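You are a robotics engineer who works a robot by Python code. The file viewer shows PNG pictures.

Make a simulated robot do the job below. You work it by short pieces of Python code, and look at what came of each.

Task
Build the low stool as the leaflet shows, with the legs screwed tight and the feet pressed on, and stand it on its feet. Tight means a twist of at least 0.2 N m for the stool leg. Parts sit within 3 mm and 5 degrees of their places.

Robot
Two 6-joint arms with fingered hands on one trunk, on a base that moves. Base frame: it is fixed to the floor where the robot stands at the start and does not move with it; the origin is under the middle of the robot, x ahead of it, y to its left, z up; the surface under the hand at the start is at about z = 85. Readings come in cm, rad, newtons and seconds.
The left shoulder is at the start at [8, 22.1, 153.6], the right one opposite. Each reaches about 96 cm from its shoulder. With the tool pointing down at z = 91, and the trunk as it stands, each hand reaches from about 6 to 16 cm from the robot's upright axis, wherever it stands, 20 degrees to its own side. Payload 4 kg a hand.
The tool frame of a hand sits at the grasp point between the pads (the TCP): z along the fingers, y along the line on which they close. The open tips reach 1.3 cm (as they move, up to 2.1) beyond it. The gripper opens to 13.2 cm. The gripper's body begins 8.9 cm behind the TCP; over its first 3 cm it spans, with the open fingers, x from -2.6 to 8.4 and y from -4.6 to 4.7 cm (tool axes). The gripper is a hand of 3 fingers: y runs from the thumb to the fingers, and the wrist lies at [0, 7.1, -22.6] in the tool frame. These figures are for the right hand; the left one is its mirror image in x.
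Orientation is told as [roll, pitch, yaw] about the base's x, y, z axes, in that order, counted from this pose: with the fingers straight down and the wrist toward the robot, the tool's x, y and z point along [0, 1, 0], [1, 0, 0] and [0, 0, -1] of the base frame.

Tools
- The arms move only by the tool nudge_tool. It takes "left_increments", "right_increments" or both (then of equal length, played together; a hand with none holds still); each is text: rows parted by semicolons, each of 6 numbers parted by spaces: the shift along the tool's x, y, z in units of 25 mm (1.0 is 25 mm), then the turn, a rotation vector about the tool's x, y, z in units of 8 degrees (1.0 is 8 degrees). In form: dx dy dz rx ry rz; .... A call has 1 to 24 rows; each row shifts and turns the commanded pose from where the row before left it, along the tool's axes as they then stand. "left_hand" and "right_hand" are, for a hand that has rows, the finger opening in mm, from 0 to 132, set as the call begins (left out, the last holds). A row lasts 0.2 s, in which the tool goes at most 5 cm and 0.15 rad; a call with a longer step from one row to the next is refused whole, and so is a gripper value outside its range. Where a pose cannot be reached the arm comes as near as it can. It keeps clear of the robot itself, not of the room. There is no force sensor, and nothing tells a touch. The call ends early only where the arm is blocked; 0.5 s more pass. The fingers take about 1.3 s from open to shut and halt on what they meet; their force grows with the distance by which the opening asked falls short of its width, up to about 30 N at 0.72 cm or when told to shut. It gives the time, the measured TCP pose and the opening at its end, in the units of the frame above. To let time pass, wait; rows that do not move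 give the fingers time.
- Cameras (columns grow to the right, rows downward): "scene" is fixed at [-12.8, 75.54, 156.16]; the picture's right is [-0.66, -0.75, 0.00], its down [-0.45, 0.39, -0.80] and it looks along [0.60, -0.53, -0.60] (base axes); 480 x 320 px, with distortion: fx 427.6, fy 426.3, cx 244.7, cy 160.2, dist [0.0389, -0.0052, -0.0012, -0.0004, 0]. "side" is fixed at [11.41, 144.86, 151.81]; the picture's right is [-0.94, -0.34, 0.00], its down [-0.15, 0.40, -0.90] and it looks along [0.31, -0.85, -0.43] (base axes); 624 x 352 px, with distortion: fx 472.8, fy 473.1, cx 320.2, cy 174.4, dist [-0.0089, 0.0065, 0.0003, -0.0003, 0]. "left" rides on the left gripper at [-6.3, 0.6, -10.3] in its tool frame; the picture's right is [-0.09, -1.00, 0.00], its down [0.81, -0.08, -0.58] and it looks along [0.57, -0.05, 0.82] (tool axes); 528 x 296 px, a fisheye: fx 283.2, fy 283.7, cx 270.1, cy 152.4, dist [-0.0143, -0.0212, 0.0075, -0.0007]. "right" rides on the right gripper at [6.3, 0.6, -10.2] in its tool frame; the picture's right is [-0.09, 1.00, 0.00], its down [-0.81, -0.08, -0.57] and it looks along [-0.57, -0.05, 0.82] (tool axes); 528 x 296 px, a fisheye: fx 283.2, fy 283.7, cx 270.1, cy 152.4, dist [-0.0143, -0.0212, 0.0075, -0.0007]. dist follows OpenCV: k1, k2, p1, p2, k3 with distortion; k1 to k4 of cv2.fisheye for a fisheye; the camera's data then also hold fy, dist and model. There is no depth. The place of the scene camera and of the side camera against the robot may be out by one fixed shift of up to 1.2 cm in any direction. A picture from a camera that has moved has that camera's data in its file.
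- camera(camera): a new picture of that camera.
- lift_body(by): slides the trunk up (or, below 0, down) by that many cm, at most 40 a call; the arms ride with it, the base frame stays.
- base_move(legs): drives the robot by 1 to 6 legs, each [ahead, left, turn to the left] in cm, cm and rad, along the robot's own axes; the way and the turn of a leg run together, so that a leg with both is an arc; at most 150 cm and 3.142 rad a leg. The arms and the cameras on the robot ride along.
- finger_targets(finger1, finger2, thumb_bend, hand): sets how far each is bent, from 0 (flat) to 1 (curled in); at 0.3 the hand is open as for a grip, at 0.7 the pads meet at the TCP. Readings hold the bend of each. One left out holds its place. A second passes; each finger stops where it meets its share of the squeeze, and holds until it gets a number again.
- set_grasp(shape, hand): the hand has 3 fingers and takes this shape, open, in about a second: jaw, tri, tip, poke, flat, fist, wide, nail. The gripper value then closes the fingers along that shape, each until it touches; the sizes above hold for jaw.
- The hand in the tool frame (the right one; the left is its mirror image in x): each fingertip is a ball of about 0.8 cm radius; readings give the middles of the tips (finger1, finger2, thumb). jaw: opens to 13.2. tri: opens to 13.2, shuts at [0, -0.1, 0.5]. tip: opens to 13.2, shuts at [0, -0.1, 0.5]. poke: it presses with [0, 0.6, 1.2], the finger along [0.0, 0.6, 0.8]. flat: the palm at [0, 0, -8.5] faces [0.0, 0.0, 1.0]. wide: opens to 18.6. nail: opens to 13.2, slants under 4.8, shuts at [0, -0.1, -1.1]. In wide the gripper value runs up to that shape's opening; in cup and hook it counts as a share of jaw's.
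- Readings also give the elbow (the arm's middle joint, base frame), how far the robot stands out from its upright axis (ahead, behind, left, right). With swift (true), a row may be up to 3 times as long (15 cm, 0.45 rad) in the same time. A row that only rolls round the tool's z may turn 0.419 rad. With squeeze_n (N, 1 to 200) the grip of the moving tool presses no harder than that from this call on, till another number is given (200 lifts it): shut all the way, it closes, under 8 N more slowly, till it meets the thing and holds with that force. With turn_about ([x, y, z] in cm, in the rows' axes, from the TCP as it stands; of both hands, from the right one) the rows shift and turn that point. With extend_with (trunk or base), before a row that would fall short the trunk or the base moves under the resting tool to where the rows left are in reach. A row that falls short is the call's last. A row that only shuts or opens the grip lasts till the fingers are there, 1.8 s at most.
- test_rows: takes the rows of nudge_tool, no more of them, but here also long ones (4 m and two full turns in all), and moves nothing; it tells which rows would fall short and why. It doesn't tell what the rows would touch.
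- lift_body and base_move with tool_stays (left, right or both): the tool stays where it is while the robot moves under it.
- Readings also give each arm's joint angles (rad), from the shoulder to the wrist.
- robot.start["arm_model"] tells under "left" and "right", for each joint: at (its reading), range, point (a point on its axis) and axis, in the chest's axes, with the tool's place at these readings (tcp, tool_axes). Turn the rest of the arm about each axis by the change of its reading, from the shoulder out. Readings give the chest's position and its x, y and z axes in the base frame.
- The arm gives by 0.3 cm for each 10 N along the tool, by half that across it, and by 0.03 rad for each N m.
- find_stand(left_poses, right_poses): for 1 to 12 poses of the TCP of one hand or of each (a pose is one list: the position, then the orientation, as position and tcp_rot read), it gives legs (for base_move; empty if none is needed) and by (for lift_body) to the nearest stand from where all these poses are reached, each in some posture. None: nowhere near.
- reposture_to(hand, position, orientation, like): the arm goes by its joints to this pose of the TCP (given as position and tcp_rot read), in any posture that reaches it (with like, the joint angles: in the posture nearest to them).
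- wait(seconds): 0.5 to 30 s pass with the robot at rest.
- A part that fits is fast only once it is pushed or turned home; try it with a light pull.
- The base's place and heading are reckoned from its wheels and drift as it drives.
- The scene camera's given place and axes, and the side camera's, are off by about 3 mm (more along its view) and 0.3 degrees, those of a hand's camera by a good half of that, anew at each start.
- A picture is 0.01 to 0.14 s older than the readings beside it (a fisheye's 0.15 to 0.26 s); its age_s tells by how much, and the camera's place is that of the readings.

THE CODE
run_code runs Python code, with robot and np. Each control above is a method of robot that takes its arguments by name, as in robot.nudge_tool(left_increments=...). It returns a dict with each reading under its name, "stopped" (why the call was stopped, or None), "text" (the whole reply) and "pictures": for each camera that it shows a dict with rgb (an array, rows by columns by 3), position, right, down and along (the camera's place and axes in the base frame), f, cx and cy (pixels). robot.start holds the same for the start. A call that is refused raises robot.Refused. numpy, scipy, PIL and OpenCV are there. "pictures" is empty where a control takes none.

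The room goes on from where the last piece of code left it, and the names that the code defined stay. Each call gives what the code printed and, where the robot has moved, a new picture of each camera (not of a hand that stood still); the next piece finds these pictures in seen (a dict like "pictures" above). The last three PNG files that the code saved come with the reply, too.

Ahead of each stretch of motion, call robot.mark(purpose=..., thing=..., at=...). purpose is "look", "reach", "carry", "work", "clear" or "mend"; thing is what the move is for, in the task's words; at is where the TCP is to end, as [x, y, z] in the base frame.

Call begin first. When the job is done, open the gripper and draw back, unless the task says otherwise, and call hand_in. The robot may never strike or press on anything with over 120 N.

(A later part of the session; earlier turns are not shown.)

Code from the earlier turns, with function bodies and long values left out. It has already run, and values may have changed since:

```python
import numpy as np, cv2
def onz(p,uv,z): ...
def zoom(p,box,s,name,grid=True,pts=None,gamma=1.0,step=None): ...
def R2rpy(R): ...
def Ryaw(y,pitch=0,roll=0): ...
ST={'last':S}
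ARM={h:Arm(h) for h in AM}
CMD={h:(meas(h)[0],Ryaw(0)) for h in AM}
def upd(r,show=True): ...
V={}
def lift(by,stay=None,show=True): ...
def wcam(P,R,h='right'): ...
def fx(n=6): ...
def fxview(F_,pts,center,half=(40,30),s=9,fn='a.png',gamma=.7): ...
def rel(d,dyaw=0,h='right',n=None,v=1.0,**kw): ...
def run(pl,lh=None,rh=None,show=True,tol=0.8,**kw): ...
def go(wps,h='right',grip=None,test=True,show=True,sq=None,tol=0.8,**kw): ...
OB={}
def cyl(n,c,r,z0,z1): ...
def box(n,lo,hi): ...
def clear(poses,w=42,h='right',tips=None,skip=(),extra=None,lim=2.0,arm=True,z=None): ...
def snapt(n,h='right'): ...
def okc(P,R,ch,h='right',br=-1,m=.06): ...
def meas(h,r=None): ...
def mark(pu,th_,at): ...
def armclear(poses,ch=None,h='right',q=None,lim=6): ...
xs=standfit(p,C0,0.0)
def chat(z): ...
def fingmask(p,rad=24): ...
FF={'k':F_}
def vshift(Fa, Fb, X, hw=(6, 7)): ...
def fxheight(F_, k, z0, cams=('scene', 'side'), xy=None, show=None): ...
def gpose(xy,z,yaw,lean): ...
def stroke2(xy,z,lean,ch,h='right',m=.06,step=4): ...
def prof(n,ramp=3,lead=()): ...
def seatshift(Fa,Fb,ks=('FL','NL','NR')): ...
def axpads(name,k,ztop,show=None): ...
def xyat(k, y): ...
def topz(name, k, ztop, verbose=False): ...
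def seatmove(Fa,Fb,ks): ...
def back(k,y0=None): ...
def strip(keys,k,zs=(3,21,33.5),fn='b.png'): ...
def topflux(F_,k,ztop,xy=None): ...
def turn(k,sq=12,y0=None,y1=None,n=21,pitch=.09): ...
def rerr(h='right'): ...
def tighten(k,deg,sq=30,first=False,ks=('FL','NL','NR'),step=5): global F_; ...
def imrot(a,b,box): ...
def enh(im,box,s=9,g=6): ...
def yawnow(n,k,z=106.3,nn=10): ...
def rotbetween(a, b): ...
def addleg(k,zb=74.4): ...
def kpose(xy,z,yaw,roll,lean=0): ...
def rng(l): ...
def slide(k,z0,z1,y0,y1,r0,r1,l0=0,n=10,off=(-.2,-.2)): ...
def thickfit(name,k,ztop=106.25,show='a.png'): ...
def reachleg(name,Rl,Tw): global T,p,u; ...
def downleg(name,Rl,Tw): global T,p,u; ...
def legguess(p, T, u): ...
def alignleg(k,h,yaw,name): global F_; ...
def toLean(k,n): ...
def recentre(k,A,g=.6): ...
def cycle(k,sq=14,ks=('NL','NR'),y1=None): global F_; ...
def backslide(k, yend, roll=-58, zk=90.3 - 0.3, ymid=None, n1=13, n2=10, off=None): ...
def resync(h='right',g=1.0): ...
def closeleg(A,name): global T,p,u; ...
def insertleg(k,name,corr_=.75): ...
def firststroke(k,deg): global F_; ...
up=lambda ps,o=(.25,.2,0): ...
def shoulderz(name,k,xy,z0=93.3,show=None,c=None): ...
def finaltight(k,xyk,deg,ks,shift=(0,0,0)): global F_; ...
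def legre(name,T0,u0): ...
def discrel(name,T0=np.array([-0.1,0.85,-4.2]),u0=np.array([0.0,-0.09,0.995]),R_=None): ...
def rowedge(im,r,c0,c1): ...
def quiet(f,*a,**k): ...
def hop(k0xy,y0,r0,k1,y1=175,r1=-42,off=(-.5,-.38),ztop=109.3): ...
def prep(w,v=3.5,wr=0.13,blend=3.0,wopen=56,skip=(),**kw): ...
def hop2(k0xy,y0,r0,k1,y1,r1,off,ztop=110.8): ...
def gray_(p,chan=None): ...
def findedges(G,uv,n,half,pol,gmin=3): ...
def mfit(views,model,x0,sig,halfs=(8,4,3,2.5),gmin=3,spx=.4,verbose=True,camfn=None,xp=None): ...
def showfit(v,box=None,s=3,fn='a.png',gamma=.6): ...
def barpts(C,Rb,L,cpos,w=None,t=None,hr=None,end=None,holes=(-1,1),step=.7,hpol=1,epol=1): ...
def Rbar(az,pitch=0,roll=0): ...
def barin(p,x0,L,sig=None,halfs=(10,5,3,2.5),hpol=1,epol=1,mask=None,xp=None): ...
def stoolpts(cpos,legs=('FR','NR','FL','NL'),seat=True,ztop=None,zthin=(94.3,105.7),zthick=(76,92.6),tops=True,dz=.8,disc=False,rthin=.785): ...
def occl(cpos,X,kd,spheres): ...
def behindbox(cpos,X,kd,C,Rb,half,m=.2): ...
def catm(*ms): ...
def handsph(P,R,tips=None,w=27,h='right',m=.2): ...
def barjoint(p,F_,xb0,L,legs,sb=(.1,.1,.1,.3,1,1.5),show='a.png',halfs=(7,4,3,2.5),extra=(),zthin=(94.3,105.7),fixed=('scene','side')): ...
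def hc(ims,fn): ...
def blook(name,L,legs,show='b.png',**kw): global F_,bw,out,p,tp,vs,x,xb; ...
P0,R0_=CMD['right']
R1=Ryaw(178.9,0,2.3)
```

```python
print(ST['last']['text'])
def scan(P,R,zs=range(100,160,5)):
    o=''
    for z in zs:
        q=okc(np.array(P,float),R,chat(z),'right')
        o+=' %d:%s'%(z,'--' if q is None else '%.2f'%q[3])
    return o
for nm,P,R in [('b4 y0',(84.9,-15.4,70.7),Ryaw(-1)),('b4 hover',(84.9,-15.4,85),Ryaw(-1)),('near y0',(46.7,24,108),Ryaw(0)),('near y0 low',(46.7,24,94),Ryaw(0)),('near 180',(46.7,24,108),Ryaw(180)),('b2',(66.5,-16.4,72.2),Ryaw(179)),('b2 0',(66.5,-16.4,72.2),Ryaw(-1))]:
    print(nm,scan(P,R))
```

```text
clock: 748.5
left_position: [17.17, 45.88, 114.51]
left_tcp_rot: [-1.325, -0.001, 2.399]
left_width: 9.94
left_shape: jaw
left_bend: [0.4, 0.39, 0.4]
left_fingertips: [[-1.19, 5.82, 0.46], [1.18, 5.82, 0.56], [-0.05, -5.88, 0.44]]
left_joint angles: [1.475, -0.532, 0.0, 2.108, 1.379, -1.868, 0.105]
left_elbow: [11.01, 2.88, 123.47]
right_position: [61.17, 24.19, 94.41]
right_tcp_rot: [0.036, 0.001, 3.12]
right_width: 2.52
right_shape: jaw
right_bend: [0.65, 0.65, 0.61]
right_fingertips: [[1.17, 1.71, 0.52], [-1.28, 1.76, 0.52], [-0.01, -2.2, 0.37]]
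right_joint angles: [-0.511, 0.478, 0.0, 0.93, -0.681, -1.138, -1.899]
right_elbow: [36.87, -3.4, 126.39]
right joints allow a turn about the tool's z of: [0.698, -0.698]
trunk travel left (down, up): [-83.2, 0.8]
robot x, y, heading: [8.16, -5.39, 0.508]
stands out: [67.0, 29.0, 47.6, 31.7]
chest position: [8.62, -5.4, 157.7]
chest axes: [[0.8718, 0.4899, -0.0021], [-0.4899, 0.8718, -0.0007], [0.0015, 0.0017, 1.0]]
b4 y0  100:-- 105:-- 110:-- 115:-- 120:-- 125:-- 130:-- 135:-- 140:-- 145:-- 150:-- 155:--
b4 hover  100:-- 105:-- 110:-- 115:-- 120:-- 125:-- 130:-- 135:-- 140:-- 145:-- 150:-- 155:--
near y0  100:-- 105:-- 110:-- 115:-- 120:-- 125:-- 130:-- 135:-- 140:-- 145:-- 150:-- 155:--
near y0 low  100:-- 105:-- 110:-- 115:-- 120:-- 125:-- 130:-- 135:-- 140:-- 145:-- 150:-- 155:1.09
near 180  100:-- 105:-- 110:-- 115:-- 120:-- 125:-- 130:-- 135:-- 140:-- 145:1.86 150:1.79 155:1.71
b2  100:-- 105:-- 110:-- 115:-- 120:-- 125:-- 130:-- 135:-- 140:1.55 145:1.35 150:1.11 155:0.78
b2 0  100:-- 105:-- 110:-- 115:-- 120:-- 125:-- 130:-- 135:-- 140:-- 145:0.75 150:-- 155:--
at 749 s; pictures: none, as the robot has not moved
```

```python
p=V['l4a']; cw=wcam(*p['tcp'],'right')
vs_=[dict(p=p,c=cw,mask=fingmask(p))]
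x4,sd=mfit(vs_,lambda x,c,iv:barpts(x[:3],Rbar(x[3]),19,c['position'],step=.5),[83.9,-16.7,71.1,88.8],[.5,.5,.05,2],halfs=(6,4,3,2.5))
showfit(vs_[0],(230,0,460,130),7)
for nm,P,R in [('drag90',(84.1,-16.6,72.3),Ryaw(89)),('drag270',(84.1,-16.6,72.3),Ryaw(269)),('pinch',(86.3,-14.45,70.7),Ryaw(179)),('pinch up',(86.3,-14.45,84),Ryaw(179))]:
    print(nm,scan(P,R,range(105,150,5)))
    for z in (115,120,125,130):
        q=okc(np.array(P,float),R,chat(z),'right')
        if q is not None: print('   ',z,np.round(q,2))
```

```text
x [ 83.926 -16.212  71.122  88.769] 
 sd [0.011 0.028 0.05  0.106] 
 [{0: (30, 0.19, 0.19), 1: (27, 0.22, 0.22), 4: (3, 0.21, 0.21), 5: (8, 0.04, 0.07)}]
drag90  105:-- 110:-- 115:-- 120:1.13 125:0.99 130:0.78 135:0.38 140:-- 145:--
    120 [ 0.32  0.63  0.    1.13 -0.71 -1.85 -1.54]
    125 [ 0.32  0.63  0.    0.99 -0.69 -1.74 -1.44]
    130 [ 0.32  0.66  0.    0.78 -0.68 -1.61 -1.33]
drag270  105:-- 110:1.38 115:1.30 120:1.20 125:1.06 130:0.88 135:0.59 140:-- 145:--
    115 [ 0.56  0.62  0.    1.3   0.73 -1.86  1.78]
    120 [ 0.56  0.59  0.    1.2   0.71 -1.76  1.69]
    125 [ 0.56  0.58  0.    1.06  0.7  -1.65  1.6 ]
    130 [ 0.56  0.61  0.    0.88  0.7  -1.53  1.49]
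pinch  105:-- 110:-- 115:-- 120:-- 125:-- 130:-- 135:0.87 140:0.50 145:--
pinch up  105:-- 110:-- 115:-- 120:-- 125:-- 130:-- 135:-- 140:-- 145:--
at 749 s; pictures: a.png
```

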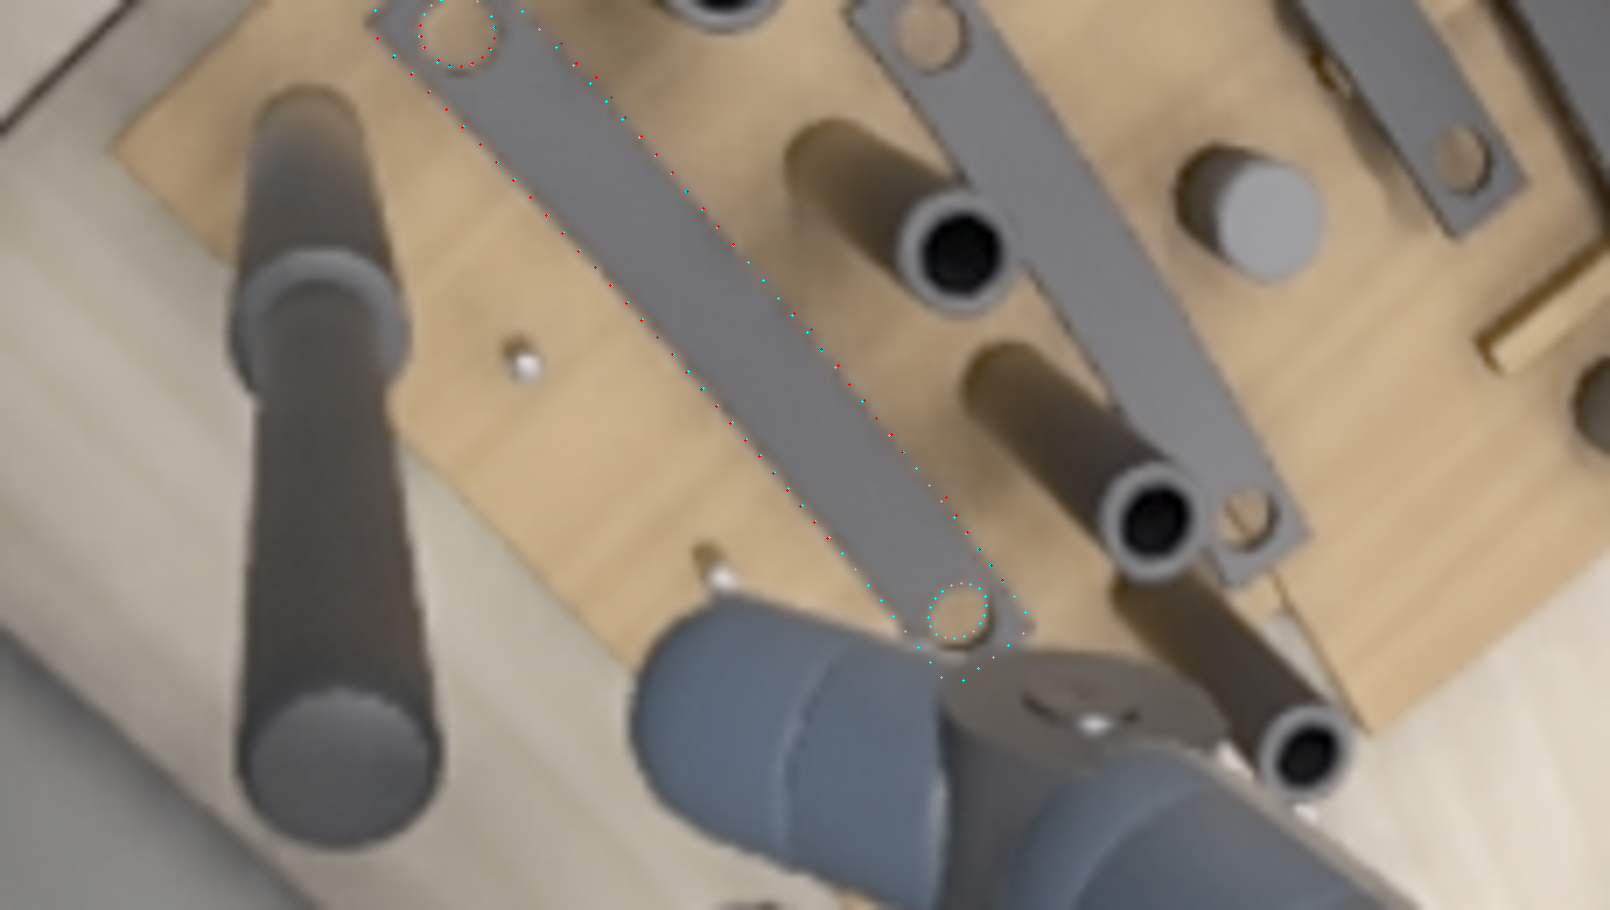

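```python
for z in (133,135,137,139,141):
    q=okc(np.array([86.0,-14.6,70.7]),Ryaw(178.6),chat(z),'right',m=0.0); print(z,None if q is None else np.round(q,2))
print(ARM['right'].__dict__.get('lim',None) if hasattr(ARM['right'],'__dict__') else '')
box('BF',(61.7-1.4,24.2-11.1,93.4),(61.7+1.4,24.2+11.1,93.95))
OB.pop('b4',None); box('b4',(82.6,-27.6,70.6),(85.7,-5.3,71.1))
for i,y in enumerate((-5.6,-12.65,-19.7,-26.7)): cyl('peg%d'%i,(88.55-.11*i,y),.35,70.6,72.9)
P0,R0_=CMD['right']
Pd=np.array([83.85,-16.4,72.4])
w=[(P0+[0,0,4],R0_),(P0+[0,0,13.5],Ryaw(178)),(np.array([64,20,110.5]),Ryaw(172)),(np.array([74,2,109]),Ryaw(130)),(Pd+[0,0,3+27.7],Ryaw(88.8))]
ps=prep(w,v=4,wr=.15,wopen=46,blend=4,v0=.3)
for dz in (0,10,20,27.7):
    pp=(ps[-1][0]-[0,0,dz],ps[-1][1]); clear([pp],132,'right',lim=3); armclear([pp],chat(157.7-dz))
```

```text
133 [ 0.4   0.46  0.    0.99 -0.13 -0.76 -2.93]
135 [ 0.4   0.48  0.    0.9  -0.14 -0.69 -2.92]
137 [ 0.4   0.51  0.    0.78 -0.16 -0.61 -2.9 ]
139 [ 0.4   0.56  0.    0.64 -0.19 -0.51 -2.87]
141 [ 0.4   0.65  0.    0.4  -0.26 -0.37 -2.79]
None
rows 19
clear: [('BF', (0.64, 0, (0.0, -3.2, 0.4))), ('TFR', (1.1, 0, (6.9, 0.6, -11.2)))]
right n 19 min margin 0.27 maxstep 0.13 bad [] qend [ 0.321  0.629  0.     0.932 -0.686 -1.703 -1.4  ]
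 arm: [('TFL', (5.4, 0))]
clear: []
 arm: []
clear: []
 arm: []
clear: [('sl2', (2.32, 0, (1.2, 7.4, 0.5))), ('sl4', (2.86, 0, (0.0, -7.4, 0.4)))]
 arm: []
clear: [('sl2', (0.52, 0, (1.2, 5.7, -4.9))), ('sl4', (2.06, 0, (0.0, -7.4, 0.4))), ('sl3', (2.93, 0, (0.0, -5.0, -6.2))), ('b4', (2.95, 0, (-1.2, 7.4, 0.5)))]
 arm: []
at 749 s; pictures: none, as the robot has not moved
```

```python
ps=prep(w,v=4,wr=.15,wopen=132,blend=4,v0=.3)
ps=[(P0+[0,0,-.2],R0_),(P0+[0,0,-.15],R0_)]+ps
mark('clear','long bar',[61,24.5,108])
run({'right':ps},rh=132,swift=True,tol=1.5)
mark('reach','long bar',Pd)
lift(-27.5)
resync(g=.8)
p=snapt('b4a'); cw=wcam(*p['tcp'],'right')
vs_=[dict(p=p,c=cw,mask=fingmask(p))]
x4,sd=mfit(vs_,lambda x,c,iv:barpts(x[:3],Rbar(x[3]),19,c['position'],step=.5),[83.7,-16.5,71.1,88.8],[.5,.5,.15,2],halfs=(12,6,3,2.5))
showfit(vs_[0],(0,0,528,296),3)
```

```text
rows 19
clear: [('TFR', (1.1, 0, (6.9, 0.6, -11.2)))]
right n 19 min margin 0.27 maxstep 0.13 bad [] qend [ 0.321  0.629  0.     0.932 -0.686 -1.703 -1.4  ]
 arm: [('TFL', (5.4, 0))]
right [ 83.854 -16.373 103.03 ] [ 0.229 -0.229 88.787] err [ 0.004  0.027 -0.07 ] [ 0.234  0.224 -0.013] w 13.04 chestz 157.75 t 753.9
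left [16.77  45.952 87.05 ] [-76.031  -0.172 137.603] err [ 0.041 -0.2   -0.14 ] [ 0.039  0.042 -0.   ] w 9.94 chestz 130.58 t 757.7
right [ 83.884 -16.413  75.65 ] [ 0.229 -0.229 88.787] err [ 0.034 -0.013 -0.28 ] [ 0.234  0.224 -0.013] w 13.04 chestz 130.58 t 757.7
x [ 84.321 -16.213  71.421  88.491] 
 sd [0.018 0.03  0.041 0.041] 
 [{0: (25, 0.05, 0.15), 1: (21, 0.04, 0.07), 2: (3, 0.29, 0.29), 4: (8, 0.02, 0.09), 5: (4, 0.34, 0.34)}]
at 758 s; pictures: scene, right, left, side, a.png
```

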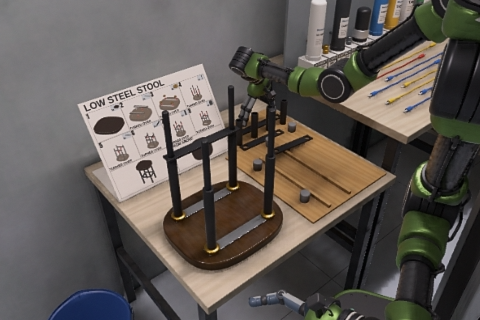

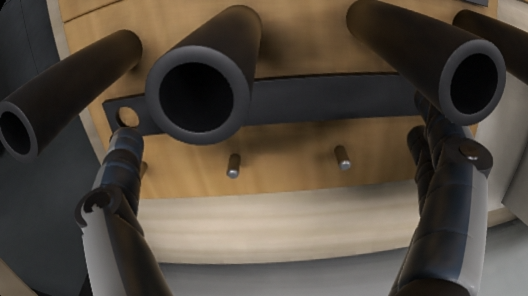

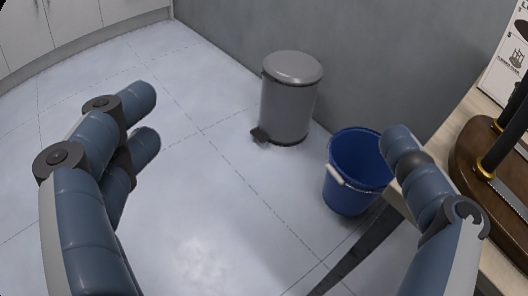

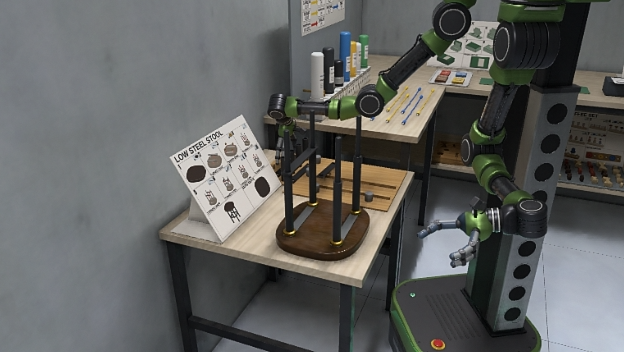

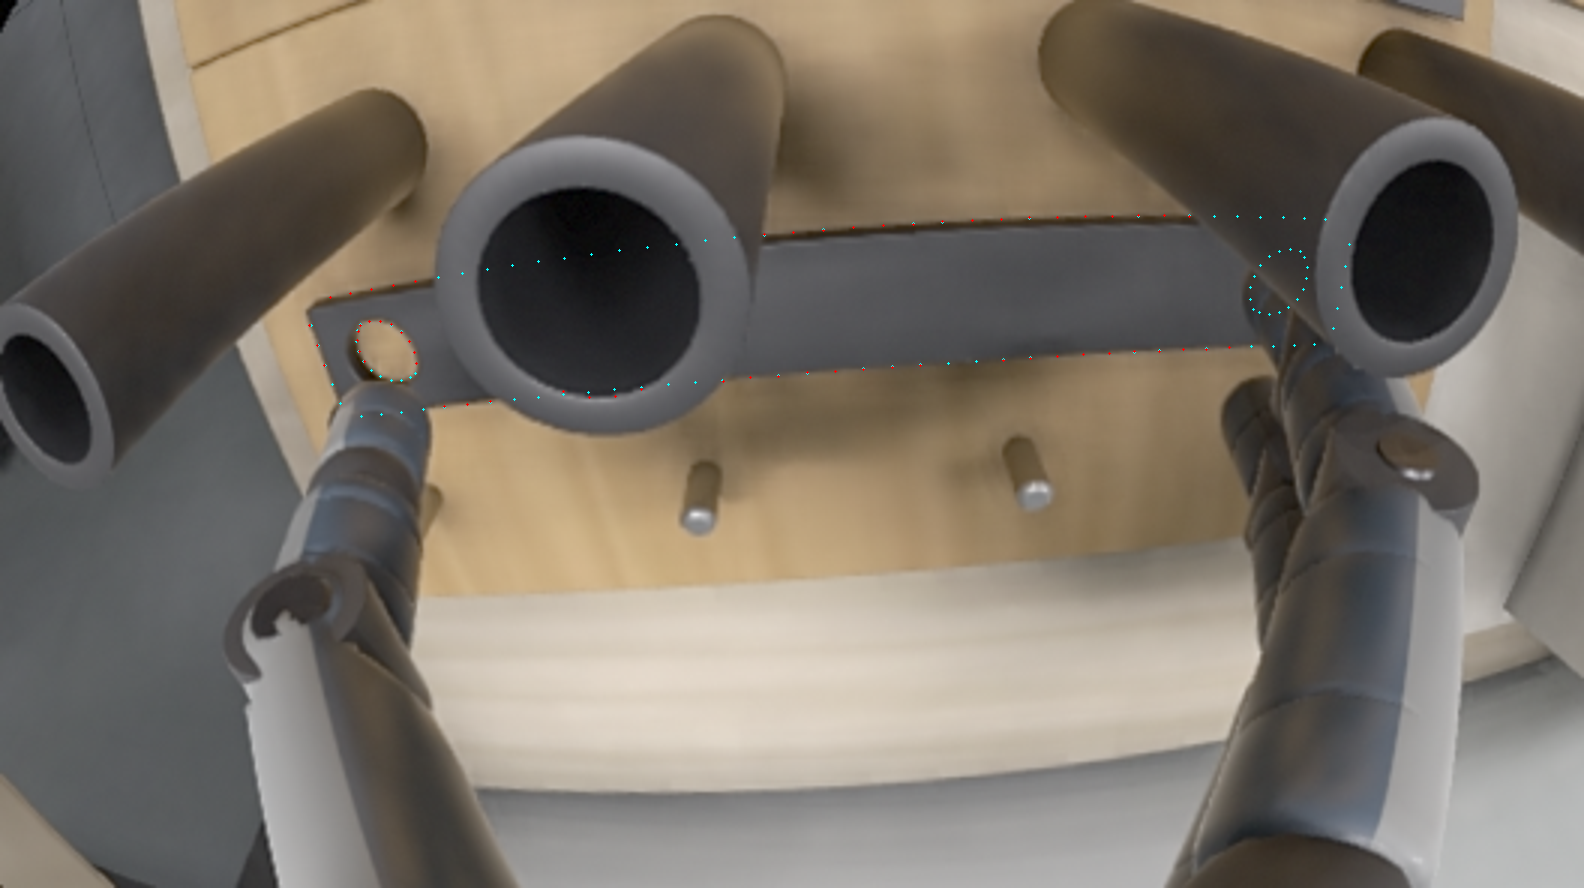

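```python
SL=dict(ro=1.2,ri=.86,L=9.7)
def tubepts(B,a,L,cpos,ro,ri=None,k0=0,dz=.7,pside=1,ptop=0,nth=24,bottom=True):
    """B bottom centre, a axis (up)"""
    a=a/np.linalg.norm(a); Tp=B+a*L; v=cpos-B; d=v-a*(v@a); D=np.linalg.norm(d); d/=D; e=np.cross(a,d); s=min(ro/D,.98)
    X=[];Tn=[];Ou=[];pol=[];kd=[]
    for sg in (-1,1):
        n=d*s+e*sg*np.sqrt(1-s*s)
        for z in np.arange(.3,L-.2,dz):
            q=B+n*ro+a*z; t=((Tp-q)@a)/max((cpos-q)@a,1e-6); hid=(0<t<1) and np.linalg.norm(q+t*(cpos-q)-Tp)<ro+.06
            X.append(q);Tn.append(a);Ou.append(n);pol.append(pside);kd.append(k0 if (D>ro*1.05 and not hid) else -1)
    above=(cpos-Tp)@a>0
    for th in np.linspace(0,2*np.pi,nth,endpoint=False):
        n=d*np.cos(th)+e*np.sin(th); t=np.cross(a,n); near=np.cos(th)>s+.15
        X.append(Tp+n*ro);Tn.append(t);Ou.append(n if above else a);pol.append(-1 if (near and above) else ptop);kd.append(k0+1 if (above or near) else -1)
        if ri: X.append(Tp+n*ri);Tn.append(t);Ou.append(-n);pol.append(-1);kd.append(k0+2 if above else -1)
        if bottom: X.append(B+n*ro);Tn.append(t);Ou.append(n);pol.append(pside);kd.append(k0+3 if near else -1)
    return np.array(X),np.array(Tn),np.array(Ou),np.array(pol),np.array(kd)
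UP=np.array([0,0,1.])
res={}
vv=dict(p=p,c=cw,mask=None)
def m3(x,c,iv): return catm(*[tubepts(np.r_[x[2*i:2*i+2],x[6]],UP,x[7],c['position'],x[8],x[9],k0=10*i) for i in range(3)])
xs,sd=mfit([vv],m3,[80.0,-10.8,79.85,-17.85,79.7,-24.85,70.9,9.7,1.2,.86],[.5]*6+[.3,.2,.005,.03],halfs=(14,8,4,2.5))
showfit(vv,(0,0,528,180),3)
for uv in ((234,160),(340,151)): print('peg base',onz(cw,np.array(uv,float),xs[6]))
```

```text
Traceback (most recent call last):
  File "code344", line 22, in <module>
    xs,sd=mfit([vv],m3,[80.0,-10.8,79.85,-17.85,79.7,-24.85,70.9,9.7,1.2,.86],[.5]*6+[.3,.2,.005,.03],halfs=(14,8,4,2.5))
          ~~~~^^^^^^^^^^^^^^^^^^^^^^^^^^^^^^^^^^^^^^^^^^^^^^^^^^^^^^^^^^^^^^^^^^^^^^^^^^^^^^^^^^^^^^^^^^^^^^^^^^^^^^^^^^^
  File "code322", line 43, in mfit
    res=lsq_(f,x,x_scale=np.minimum(sig,.1),diff_step=None,jac='2-point'); x=res.x
  File "code322", line 39, in f
    if ok.any(): r.append(np.sum((proj(c,X[ok])-e[ok])*n[ok],1)/(spx*v.get('w',1)))
                                         ~^^^^
IndexError: boolean index did not match indexed array along axis 0; size of axis is 294 but size of corresponding boolean axis is 300
at 758 s; pictures: none, as the robot has not moved
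```

```python
def tubepts(B,a,L,cpos,ro,ri=None,k0=0,nz=13,pside=1,ptop=0,nth=24,bottom=True,pnear=-1):
    a=a/np.linalg.norm(a); Tp=B+a*L; v=cpos-B; d=v-a*(v@a); D=np.linalg.norm(d); d/=D; e=np.cross(a,d); s=min(ro/D,.98)
    X=[];Tn=[];Ou=[];pol=[];kd=[]
    for sg in (-1,1):
        n=d*s+e*sg*np.sqrt(1-s*s)
        for z in np.linspace(.3,L-.3,nz):
            q=B+n*ro+a*z
            X.append(q);Tn.append(a);Ou.append(n);pol.append(pside);kd.append(k0 if D>ro*1.05 else -1)
    above=(cpos-Tp)@a>0
    for th in np.linspace(0,2*np.pi,nth,endpoint=False):
        n=d*np.cos(th)+e*np.sin(th); t=np.cross(a,n); near=np.cos(th)>s+.15
        X.append(Tp+n*ro);Tn.append(t);Ou.append(n if above else a);pol.append(pnear if (near and above) else ptop);kd.append(k0+1 if (above or near) else -1)
        if ri: X.append(Tp+n*ri);Tn.append(t);Ou.append(-n);pol.append(-1);kd.append(k0+2 if above else -1)
        if bottom: X.append(B+n*ro);Tn.append(t);Ou.append(n);pol.append(pside);kd.append(k0+3 if near else -1)
    return np.array(X),np.array(Tn),np.array(Ou),np.array(pol),np.array(kd)
xs,sd=mfit([vv],m3,[80.0,-10.8,79.85,-17.85,79.7,-24.85,70.9,9.7,1.2,.86],[.5]*6+[.3,.2,.005,.03],halfs=(14,8,4,2.5))
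showfit(vv,(0,0,528,180),3)
for uv in ((234,160),(340,151)): print('peg base',onz(cw,np.array(uv,float),xs[6]))
```

```text
x [ 79.949 -10.899  79.83  -17.734  79.712 -24.494  71.184   9.306   1.203   0.846] 
 sd [0.01  0.021 0.009 0.008 0.01  0.036 0.065 0.044 0.005 0.004] 
 [{0: (21, -0.07, 0.15), 1: (24, 0.34, 0.34), 2: (24, -0.17, 0.17), 3: (6, -0.05, 0.08), 10: (23, -0.15, 0.2), 11: (20, -0.03, 0.12), 12: (24, 0.07, 0.1), 13: (7, 0.33, 0.33), 20: (25, -0.34, 0.34), 21: (14, 0.01, 0.14), 22: (19, 0.21, 0.21), 23: (9, -0.09, 0.13)}]
peg base [ 88.233 -19.381  71.184]
peg base [ 88.32  -12.428  71.184]
at 758 s; pictures: a.png
```

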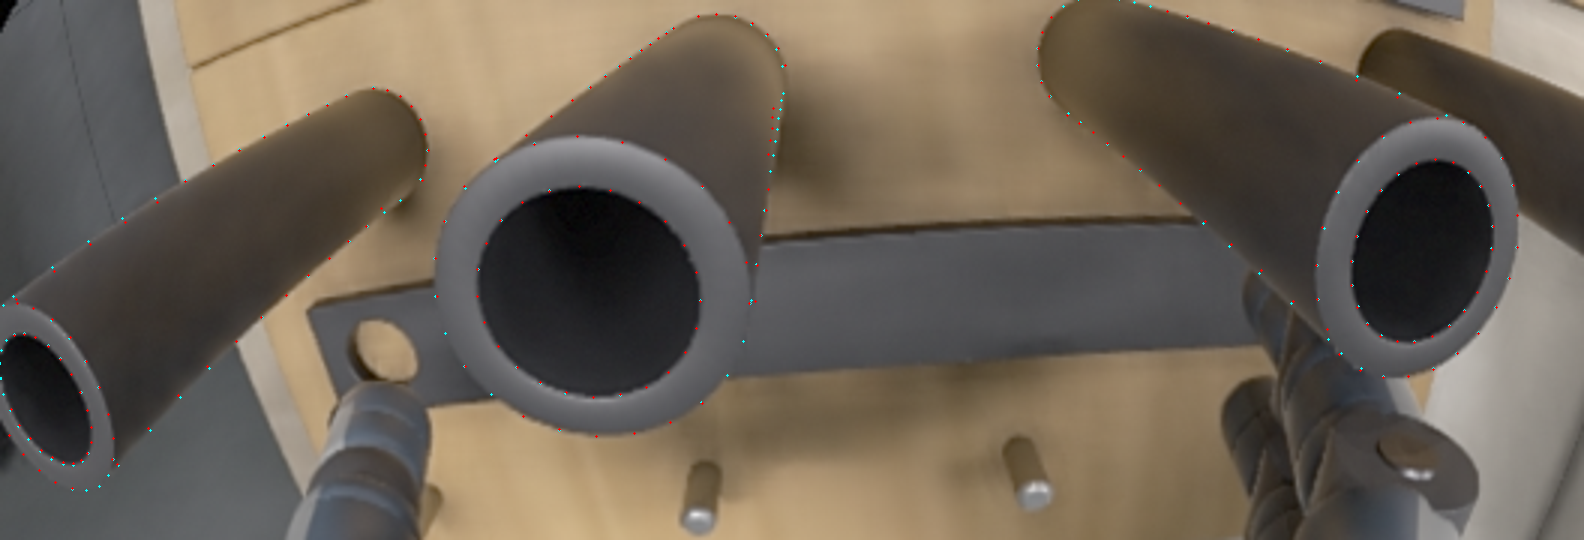

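```python
SL.update(ro=1.24,ri=.87,L=9.62)
R1=Ryaw(88.5,0.3)
Pa=np.array([84.38,-16.7,72.45])
mark('reach','long bar',Pa)
go([(Pa+[0,0,1],R1),(Pa+[0,0,-.3],R1)],v=1.2,v1=.2,tol=1.2)
p=snapt('b4b'); print(ST['last']['right_fingertips'])
cw=wcam(*p['tcp'],'right'); vs_=[dict(p=p,c=cw,mask=fingmask(p))]
x4b,sd=mfit(vs_,lambda x,c,iv:barpts(x[:3],Rbar(x[3]),19,c['position'],step=.5,w=2.82),[84.42,-16.21,71.18,88.5],[.3,.1,.1,1],halfs=(5,3,2.5))
showfit(vs_[0],(0,0,528,296),3)
```

```text
right [ 84.345 -16.842  72.46 ] [-0.115 -0.344 88.271] err [-0.035 -0.142  0.31 ] [ 0.64  -0.133 -0.229] w 13.04 chestz 130.55 t 759.1
[[1.17, 7.53, 0.46], [-1.17, 7.39, 0.43], [0.04, -7.5, 0.4]]
x [ 84.293 -16.209  71.206  88.172] 
 sd [0.019 0.1   0.037 0.083] 
 [{0: (11, 0.08, 0.16), 1: (18, -0.06, 0.14)}]
at 759 s; pictures: scene, right, side, a.png
```

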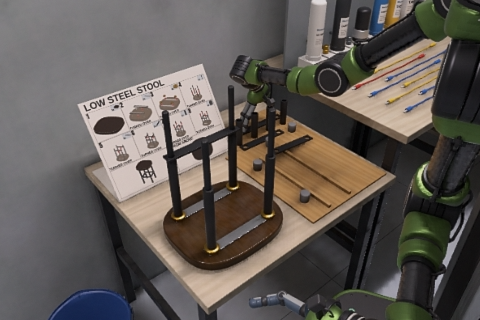

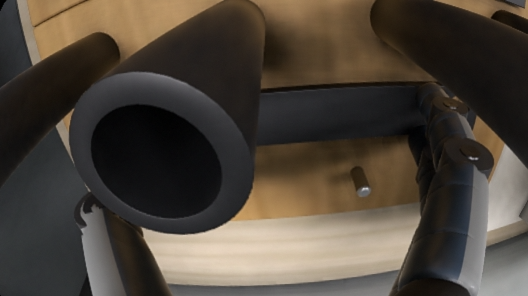

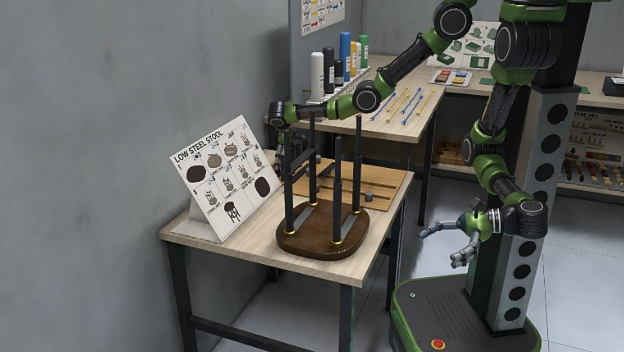

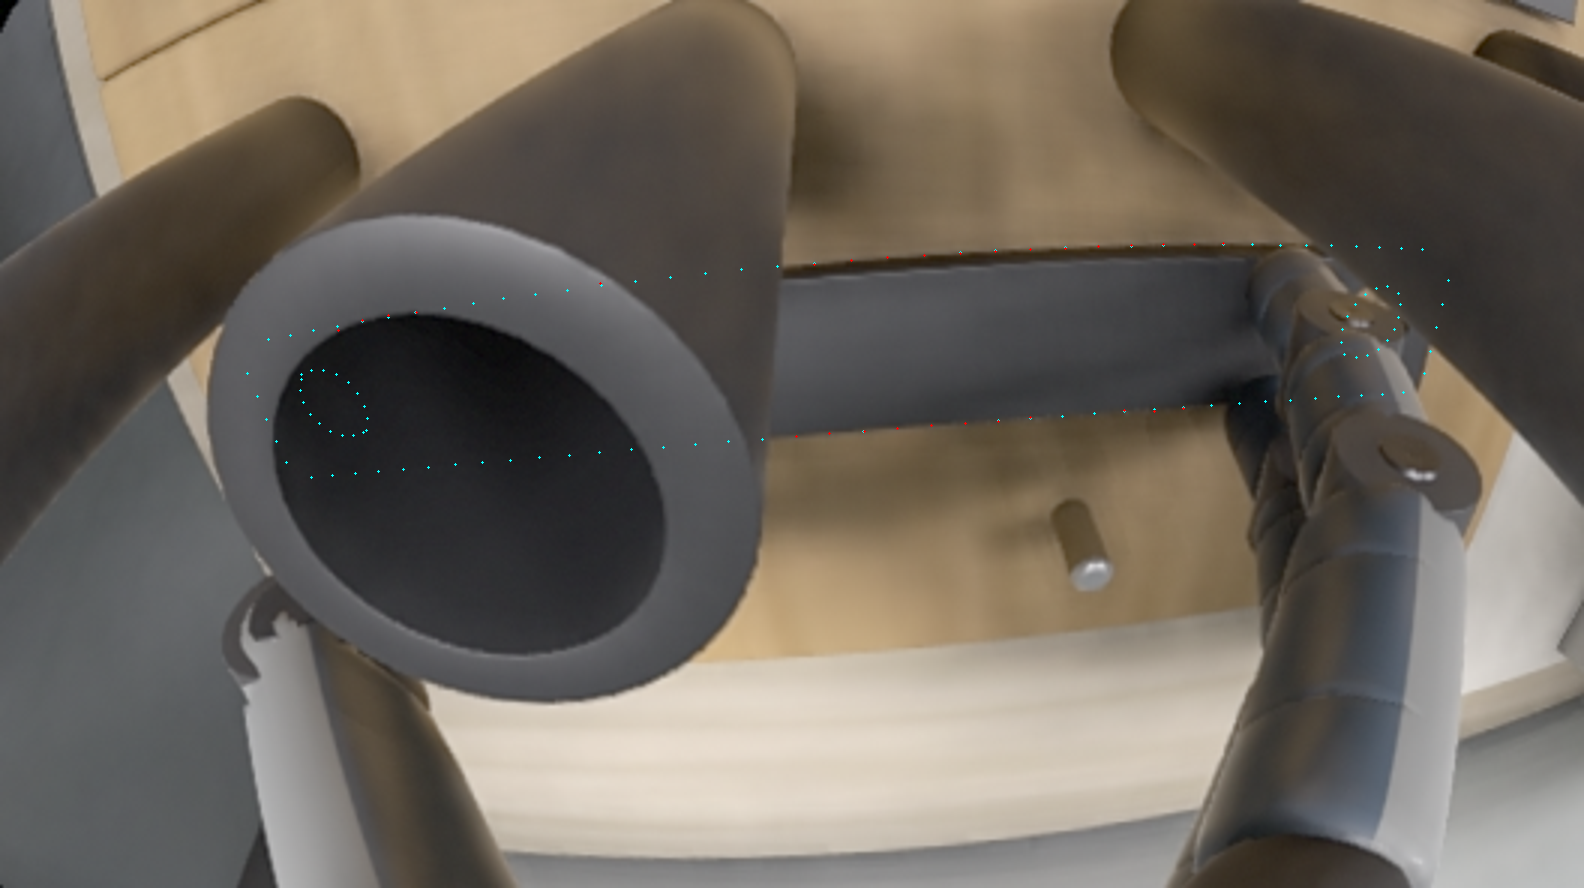

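```python
mark('work','long bar, slid clear of the sleeves',Pa+[2.2,2.1,0])
P0,R0_=CMD['right']
run({'right':[(P0+[0,0,-.12],R0_)]+[(P0+[2.2*s,2.1*s,-.15],R0_) for s in prof(7,2)]},tol=1.5)
p=snapt('b4c'); print(ST['last']['right_fingertips'])
cw=wcam(*p['tcp'],'right'); vs_=[dict(p=p,c=cw,mask=fingmask(p))]
x4b,sd=mfit(vs_,lambda x,c,iv:barpts(x[:3],Rbar(x[3]),19,c['position'],step=.5,w=2.82),[86.4,-14.2,71.18,88.3],[.5,.4,.1,2],halfs=(10,5,3,2.5))
showfit(vs_[0],(0,0,528,296),3)
```

```text
right [ 86.629 -14.726  72.37 ] [ 0.057  0.115 88.557] err [ 0.049 -0.126  0.37 ] [0.187 0.053 0.057] w 13.11 chestz 130.53 t 761.3
[[1.17, 7.53, 0.46], [-1.17, 7.39, 0.43], [0.01, -7.6, 0.4]]
x [ 86.963 -14.37   71.234  85.977] 
 sd [0.107 0.102 0.093 0.565] 
 [{0: (4, 0.03, 0.33), 2: (2, 0.85, 0.93), 4: (1, -0.16, 0.16)}]
at 761 s; pictures: scene, right, side, a.png
```

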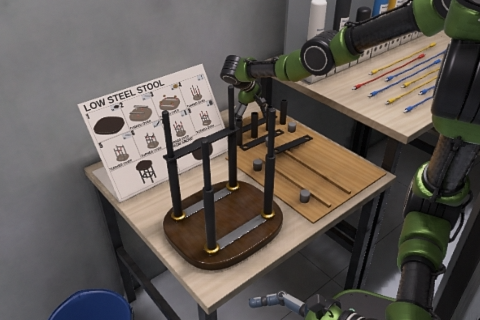

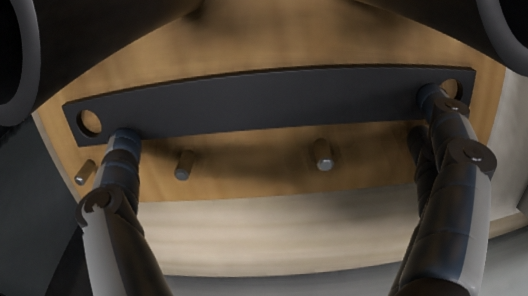

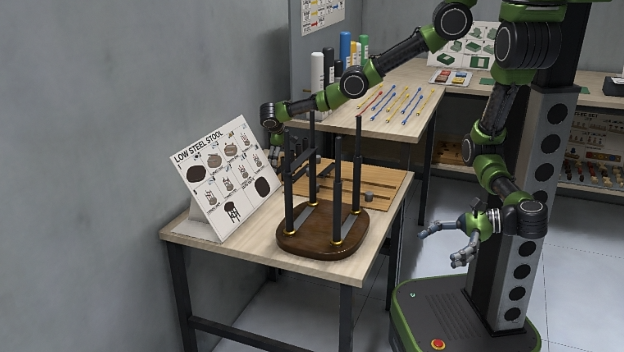

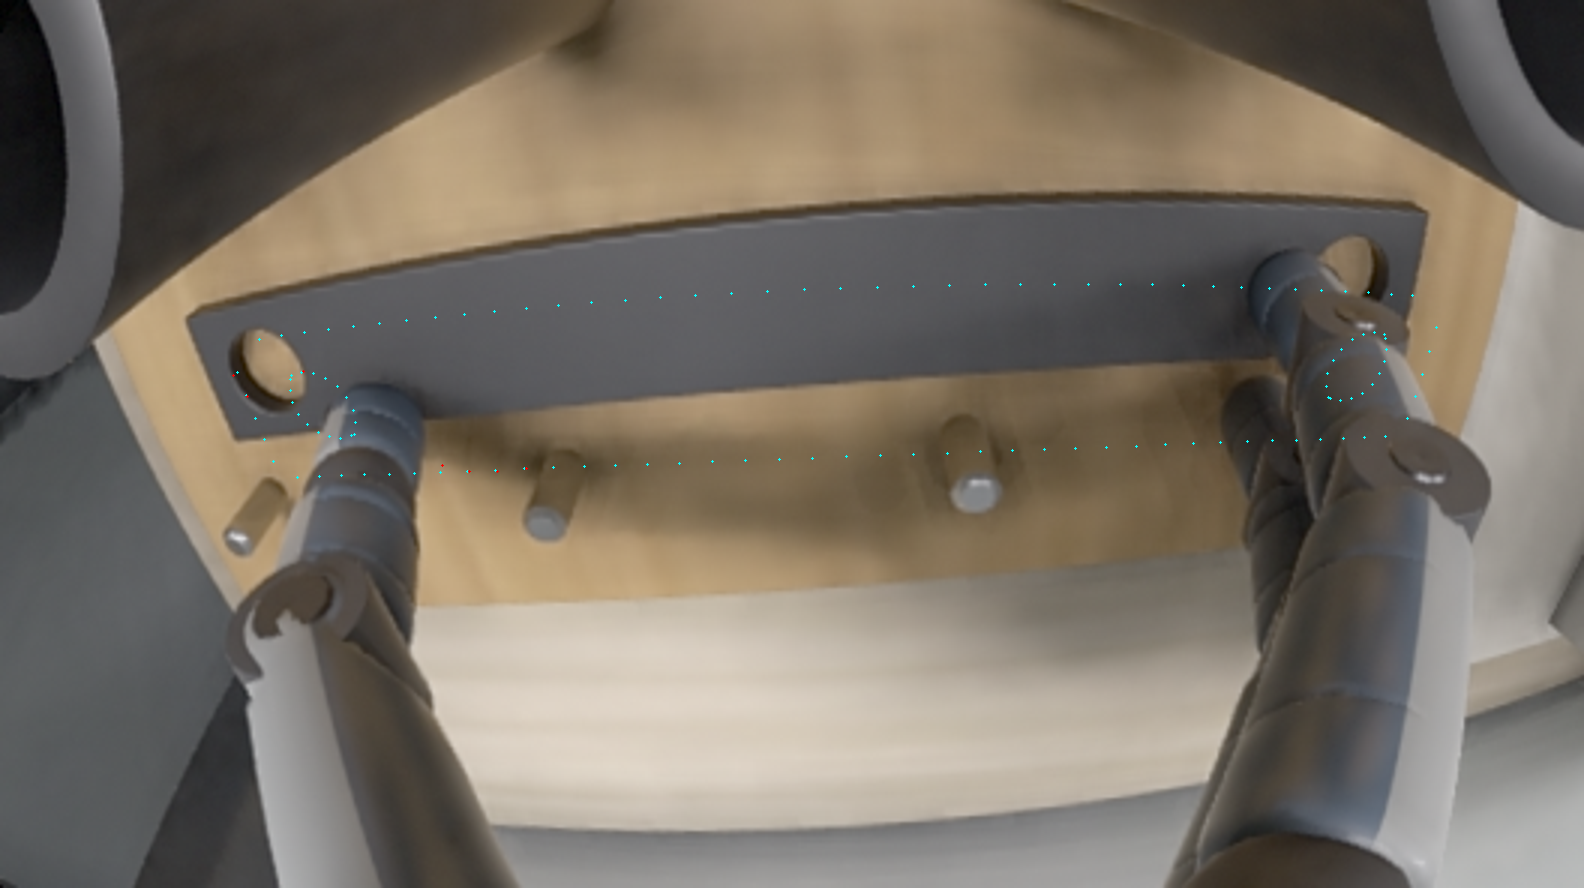

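```python
x4b,sd=mfit(vs_,lambda x,c,iv:barpts(x[:3],Rbar(x[3]),19,c['position'],step=.5,w=2.82),[85.3,-15.1,71.18,88.0],[.5,.4,.2,2],halfs=(12,6,3,2.5))
showfit(vs_[0],(0,0,528,200),3)
for uv in ((187.5,157),(322,147),(90,166)): print('peg base',onz(cw,np.array(uv,float),70.7))
```

```text
x [ 85.584 -15.151  71.174  88.443] 
 sd [0.009 0.024 0.024 0.029] 
 [{0: (21, -0.04, 0.16), 1: (39, 0.01, 0.1), 2: (4, 0.66, 0.66), 3: (1, 1.34, 1.34), 4: (7, 0.09, 0.12), 5: (6, 0.28, 0.28)}]
peg base [ 88.498 -19.567  70.7  ]
peg base [ 88.685 -12.377  70.7  ]
peg base [ 88.438 -26.598  70.7  ]
at 761 s; pictures: a.png
```

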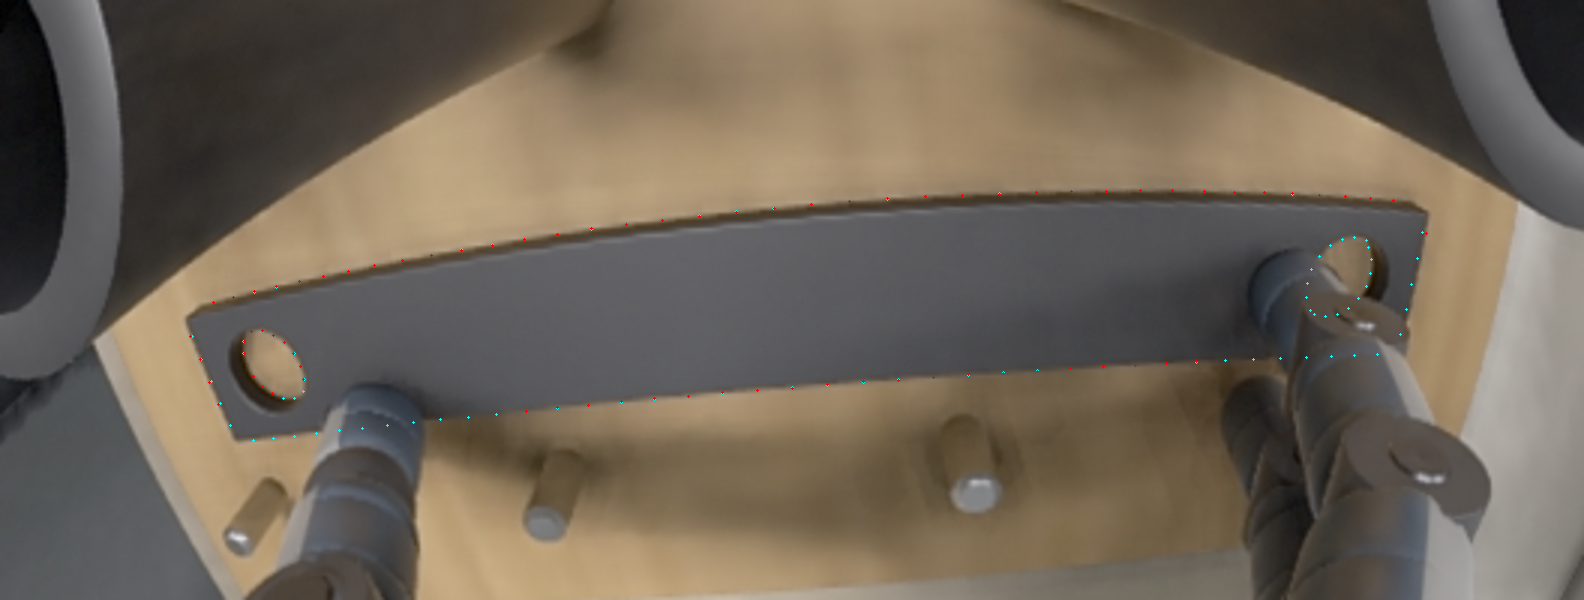

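```python
OB.pop('b4',None); box('b4',(83.9,-26.3,70.6),(87.3,-4.0,71.1))
mark('reach','long bar',[86.3,-14.3,70.7])
lift(17.0,show=False); resync(g=1)
upd(robot.set_grasp(shape='nail',hand='right'))
print(ST['last']['right_fingertips'],ST['last']['right_bend'])
w=[(np.array([86.3,-14.3,83.2]),Ryaw(178.2))]
ps=prep(w,v=3,wr=.15,wopen=132)
```

```text
left [ 16.88   46.012 103.94 ] [-76.031  -0.172 137.603] err [ 0.15 -0.14 -0.08] [ 0.039  0.042 -0.   ] w 9.94 chestz 147.37 t 765.0
right [ 86.489 -14.726  88.79 ] [ 0.     0.229 88.443] err [-0.02 -0.02  0.03] [ 0. -0. -0.] w 13.11 chestz 147.37 t 765.0
[[1.26, 7.44, 0.61], [-1.17, 7.39, 0.43], [-0.02, -7.52, 0.34]] [0.3, 0.3, 0.3]
rows 12
clear: [('sl2', (1.5, 35, (-1.2, 7.4, 0.5)))]
right n 12 min margin 0.11 maxstep 0.21 bad [] qend [ 0.388  0.49   0.     0.884 -0.161 -0.69  -2.896]
 arm: []
at 765 s; pictures: scene, right, left, side
```

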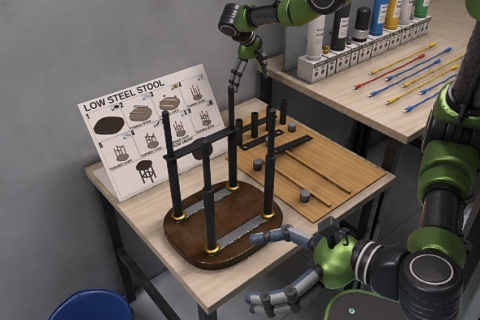

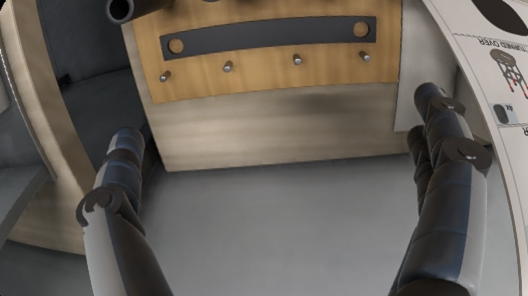

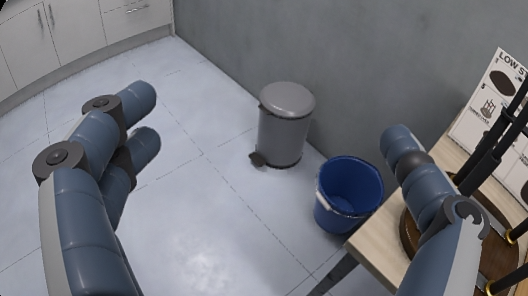

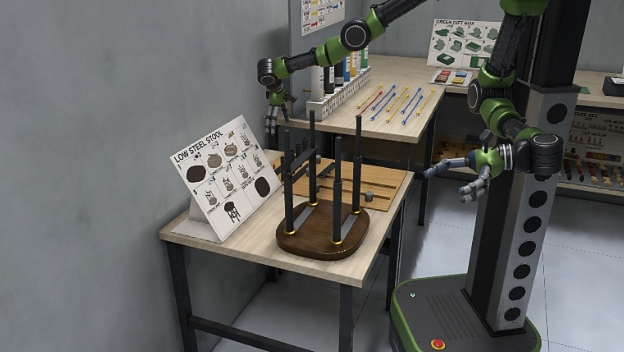

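```python
run({'right':ps},rh=44,swift=True,tol=1.5)
print(ST['last']['right_fingertips'],ST['last']['right_bend'],ST['last']['right_joint angles'])
p=snapt('b4d'); F_=fx(8)
fxview(F_,None,meas('right')[0]+[0,0,4],(26,30),14,'b.png')
zoom(p,(60,0,500,296),3,'a.png',gamma=.6,grid=False)
```

```text
right [ 86.358 -14.176  83.35 ] [  0.344   0.115 178.34 ] err [0.058 0.124 0.15 ] [-0.347 -0.104  0.14 ] w 4.38 chestz 147.33 t 767.8
[[1.16, 3.07, -1.1], [-1.2, 3.02, -1.03], [-0.04, -3.1, -1.1]] [0.61, 0.6, 0.48] [0.387, 0.475, 0.0, 0.922, -0.162, -0.707, -2.899]
at 768 s; pictures: scene, right, side, b.png, a.png
```

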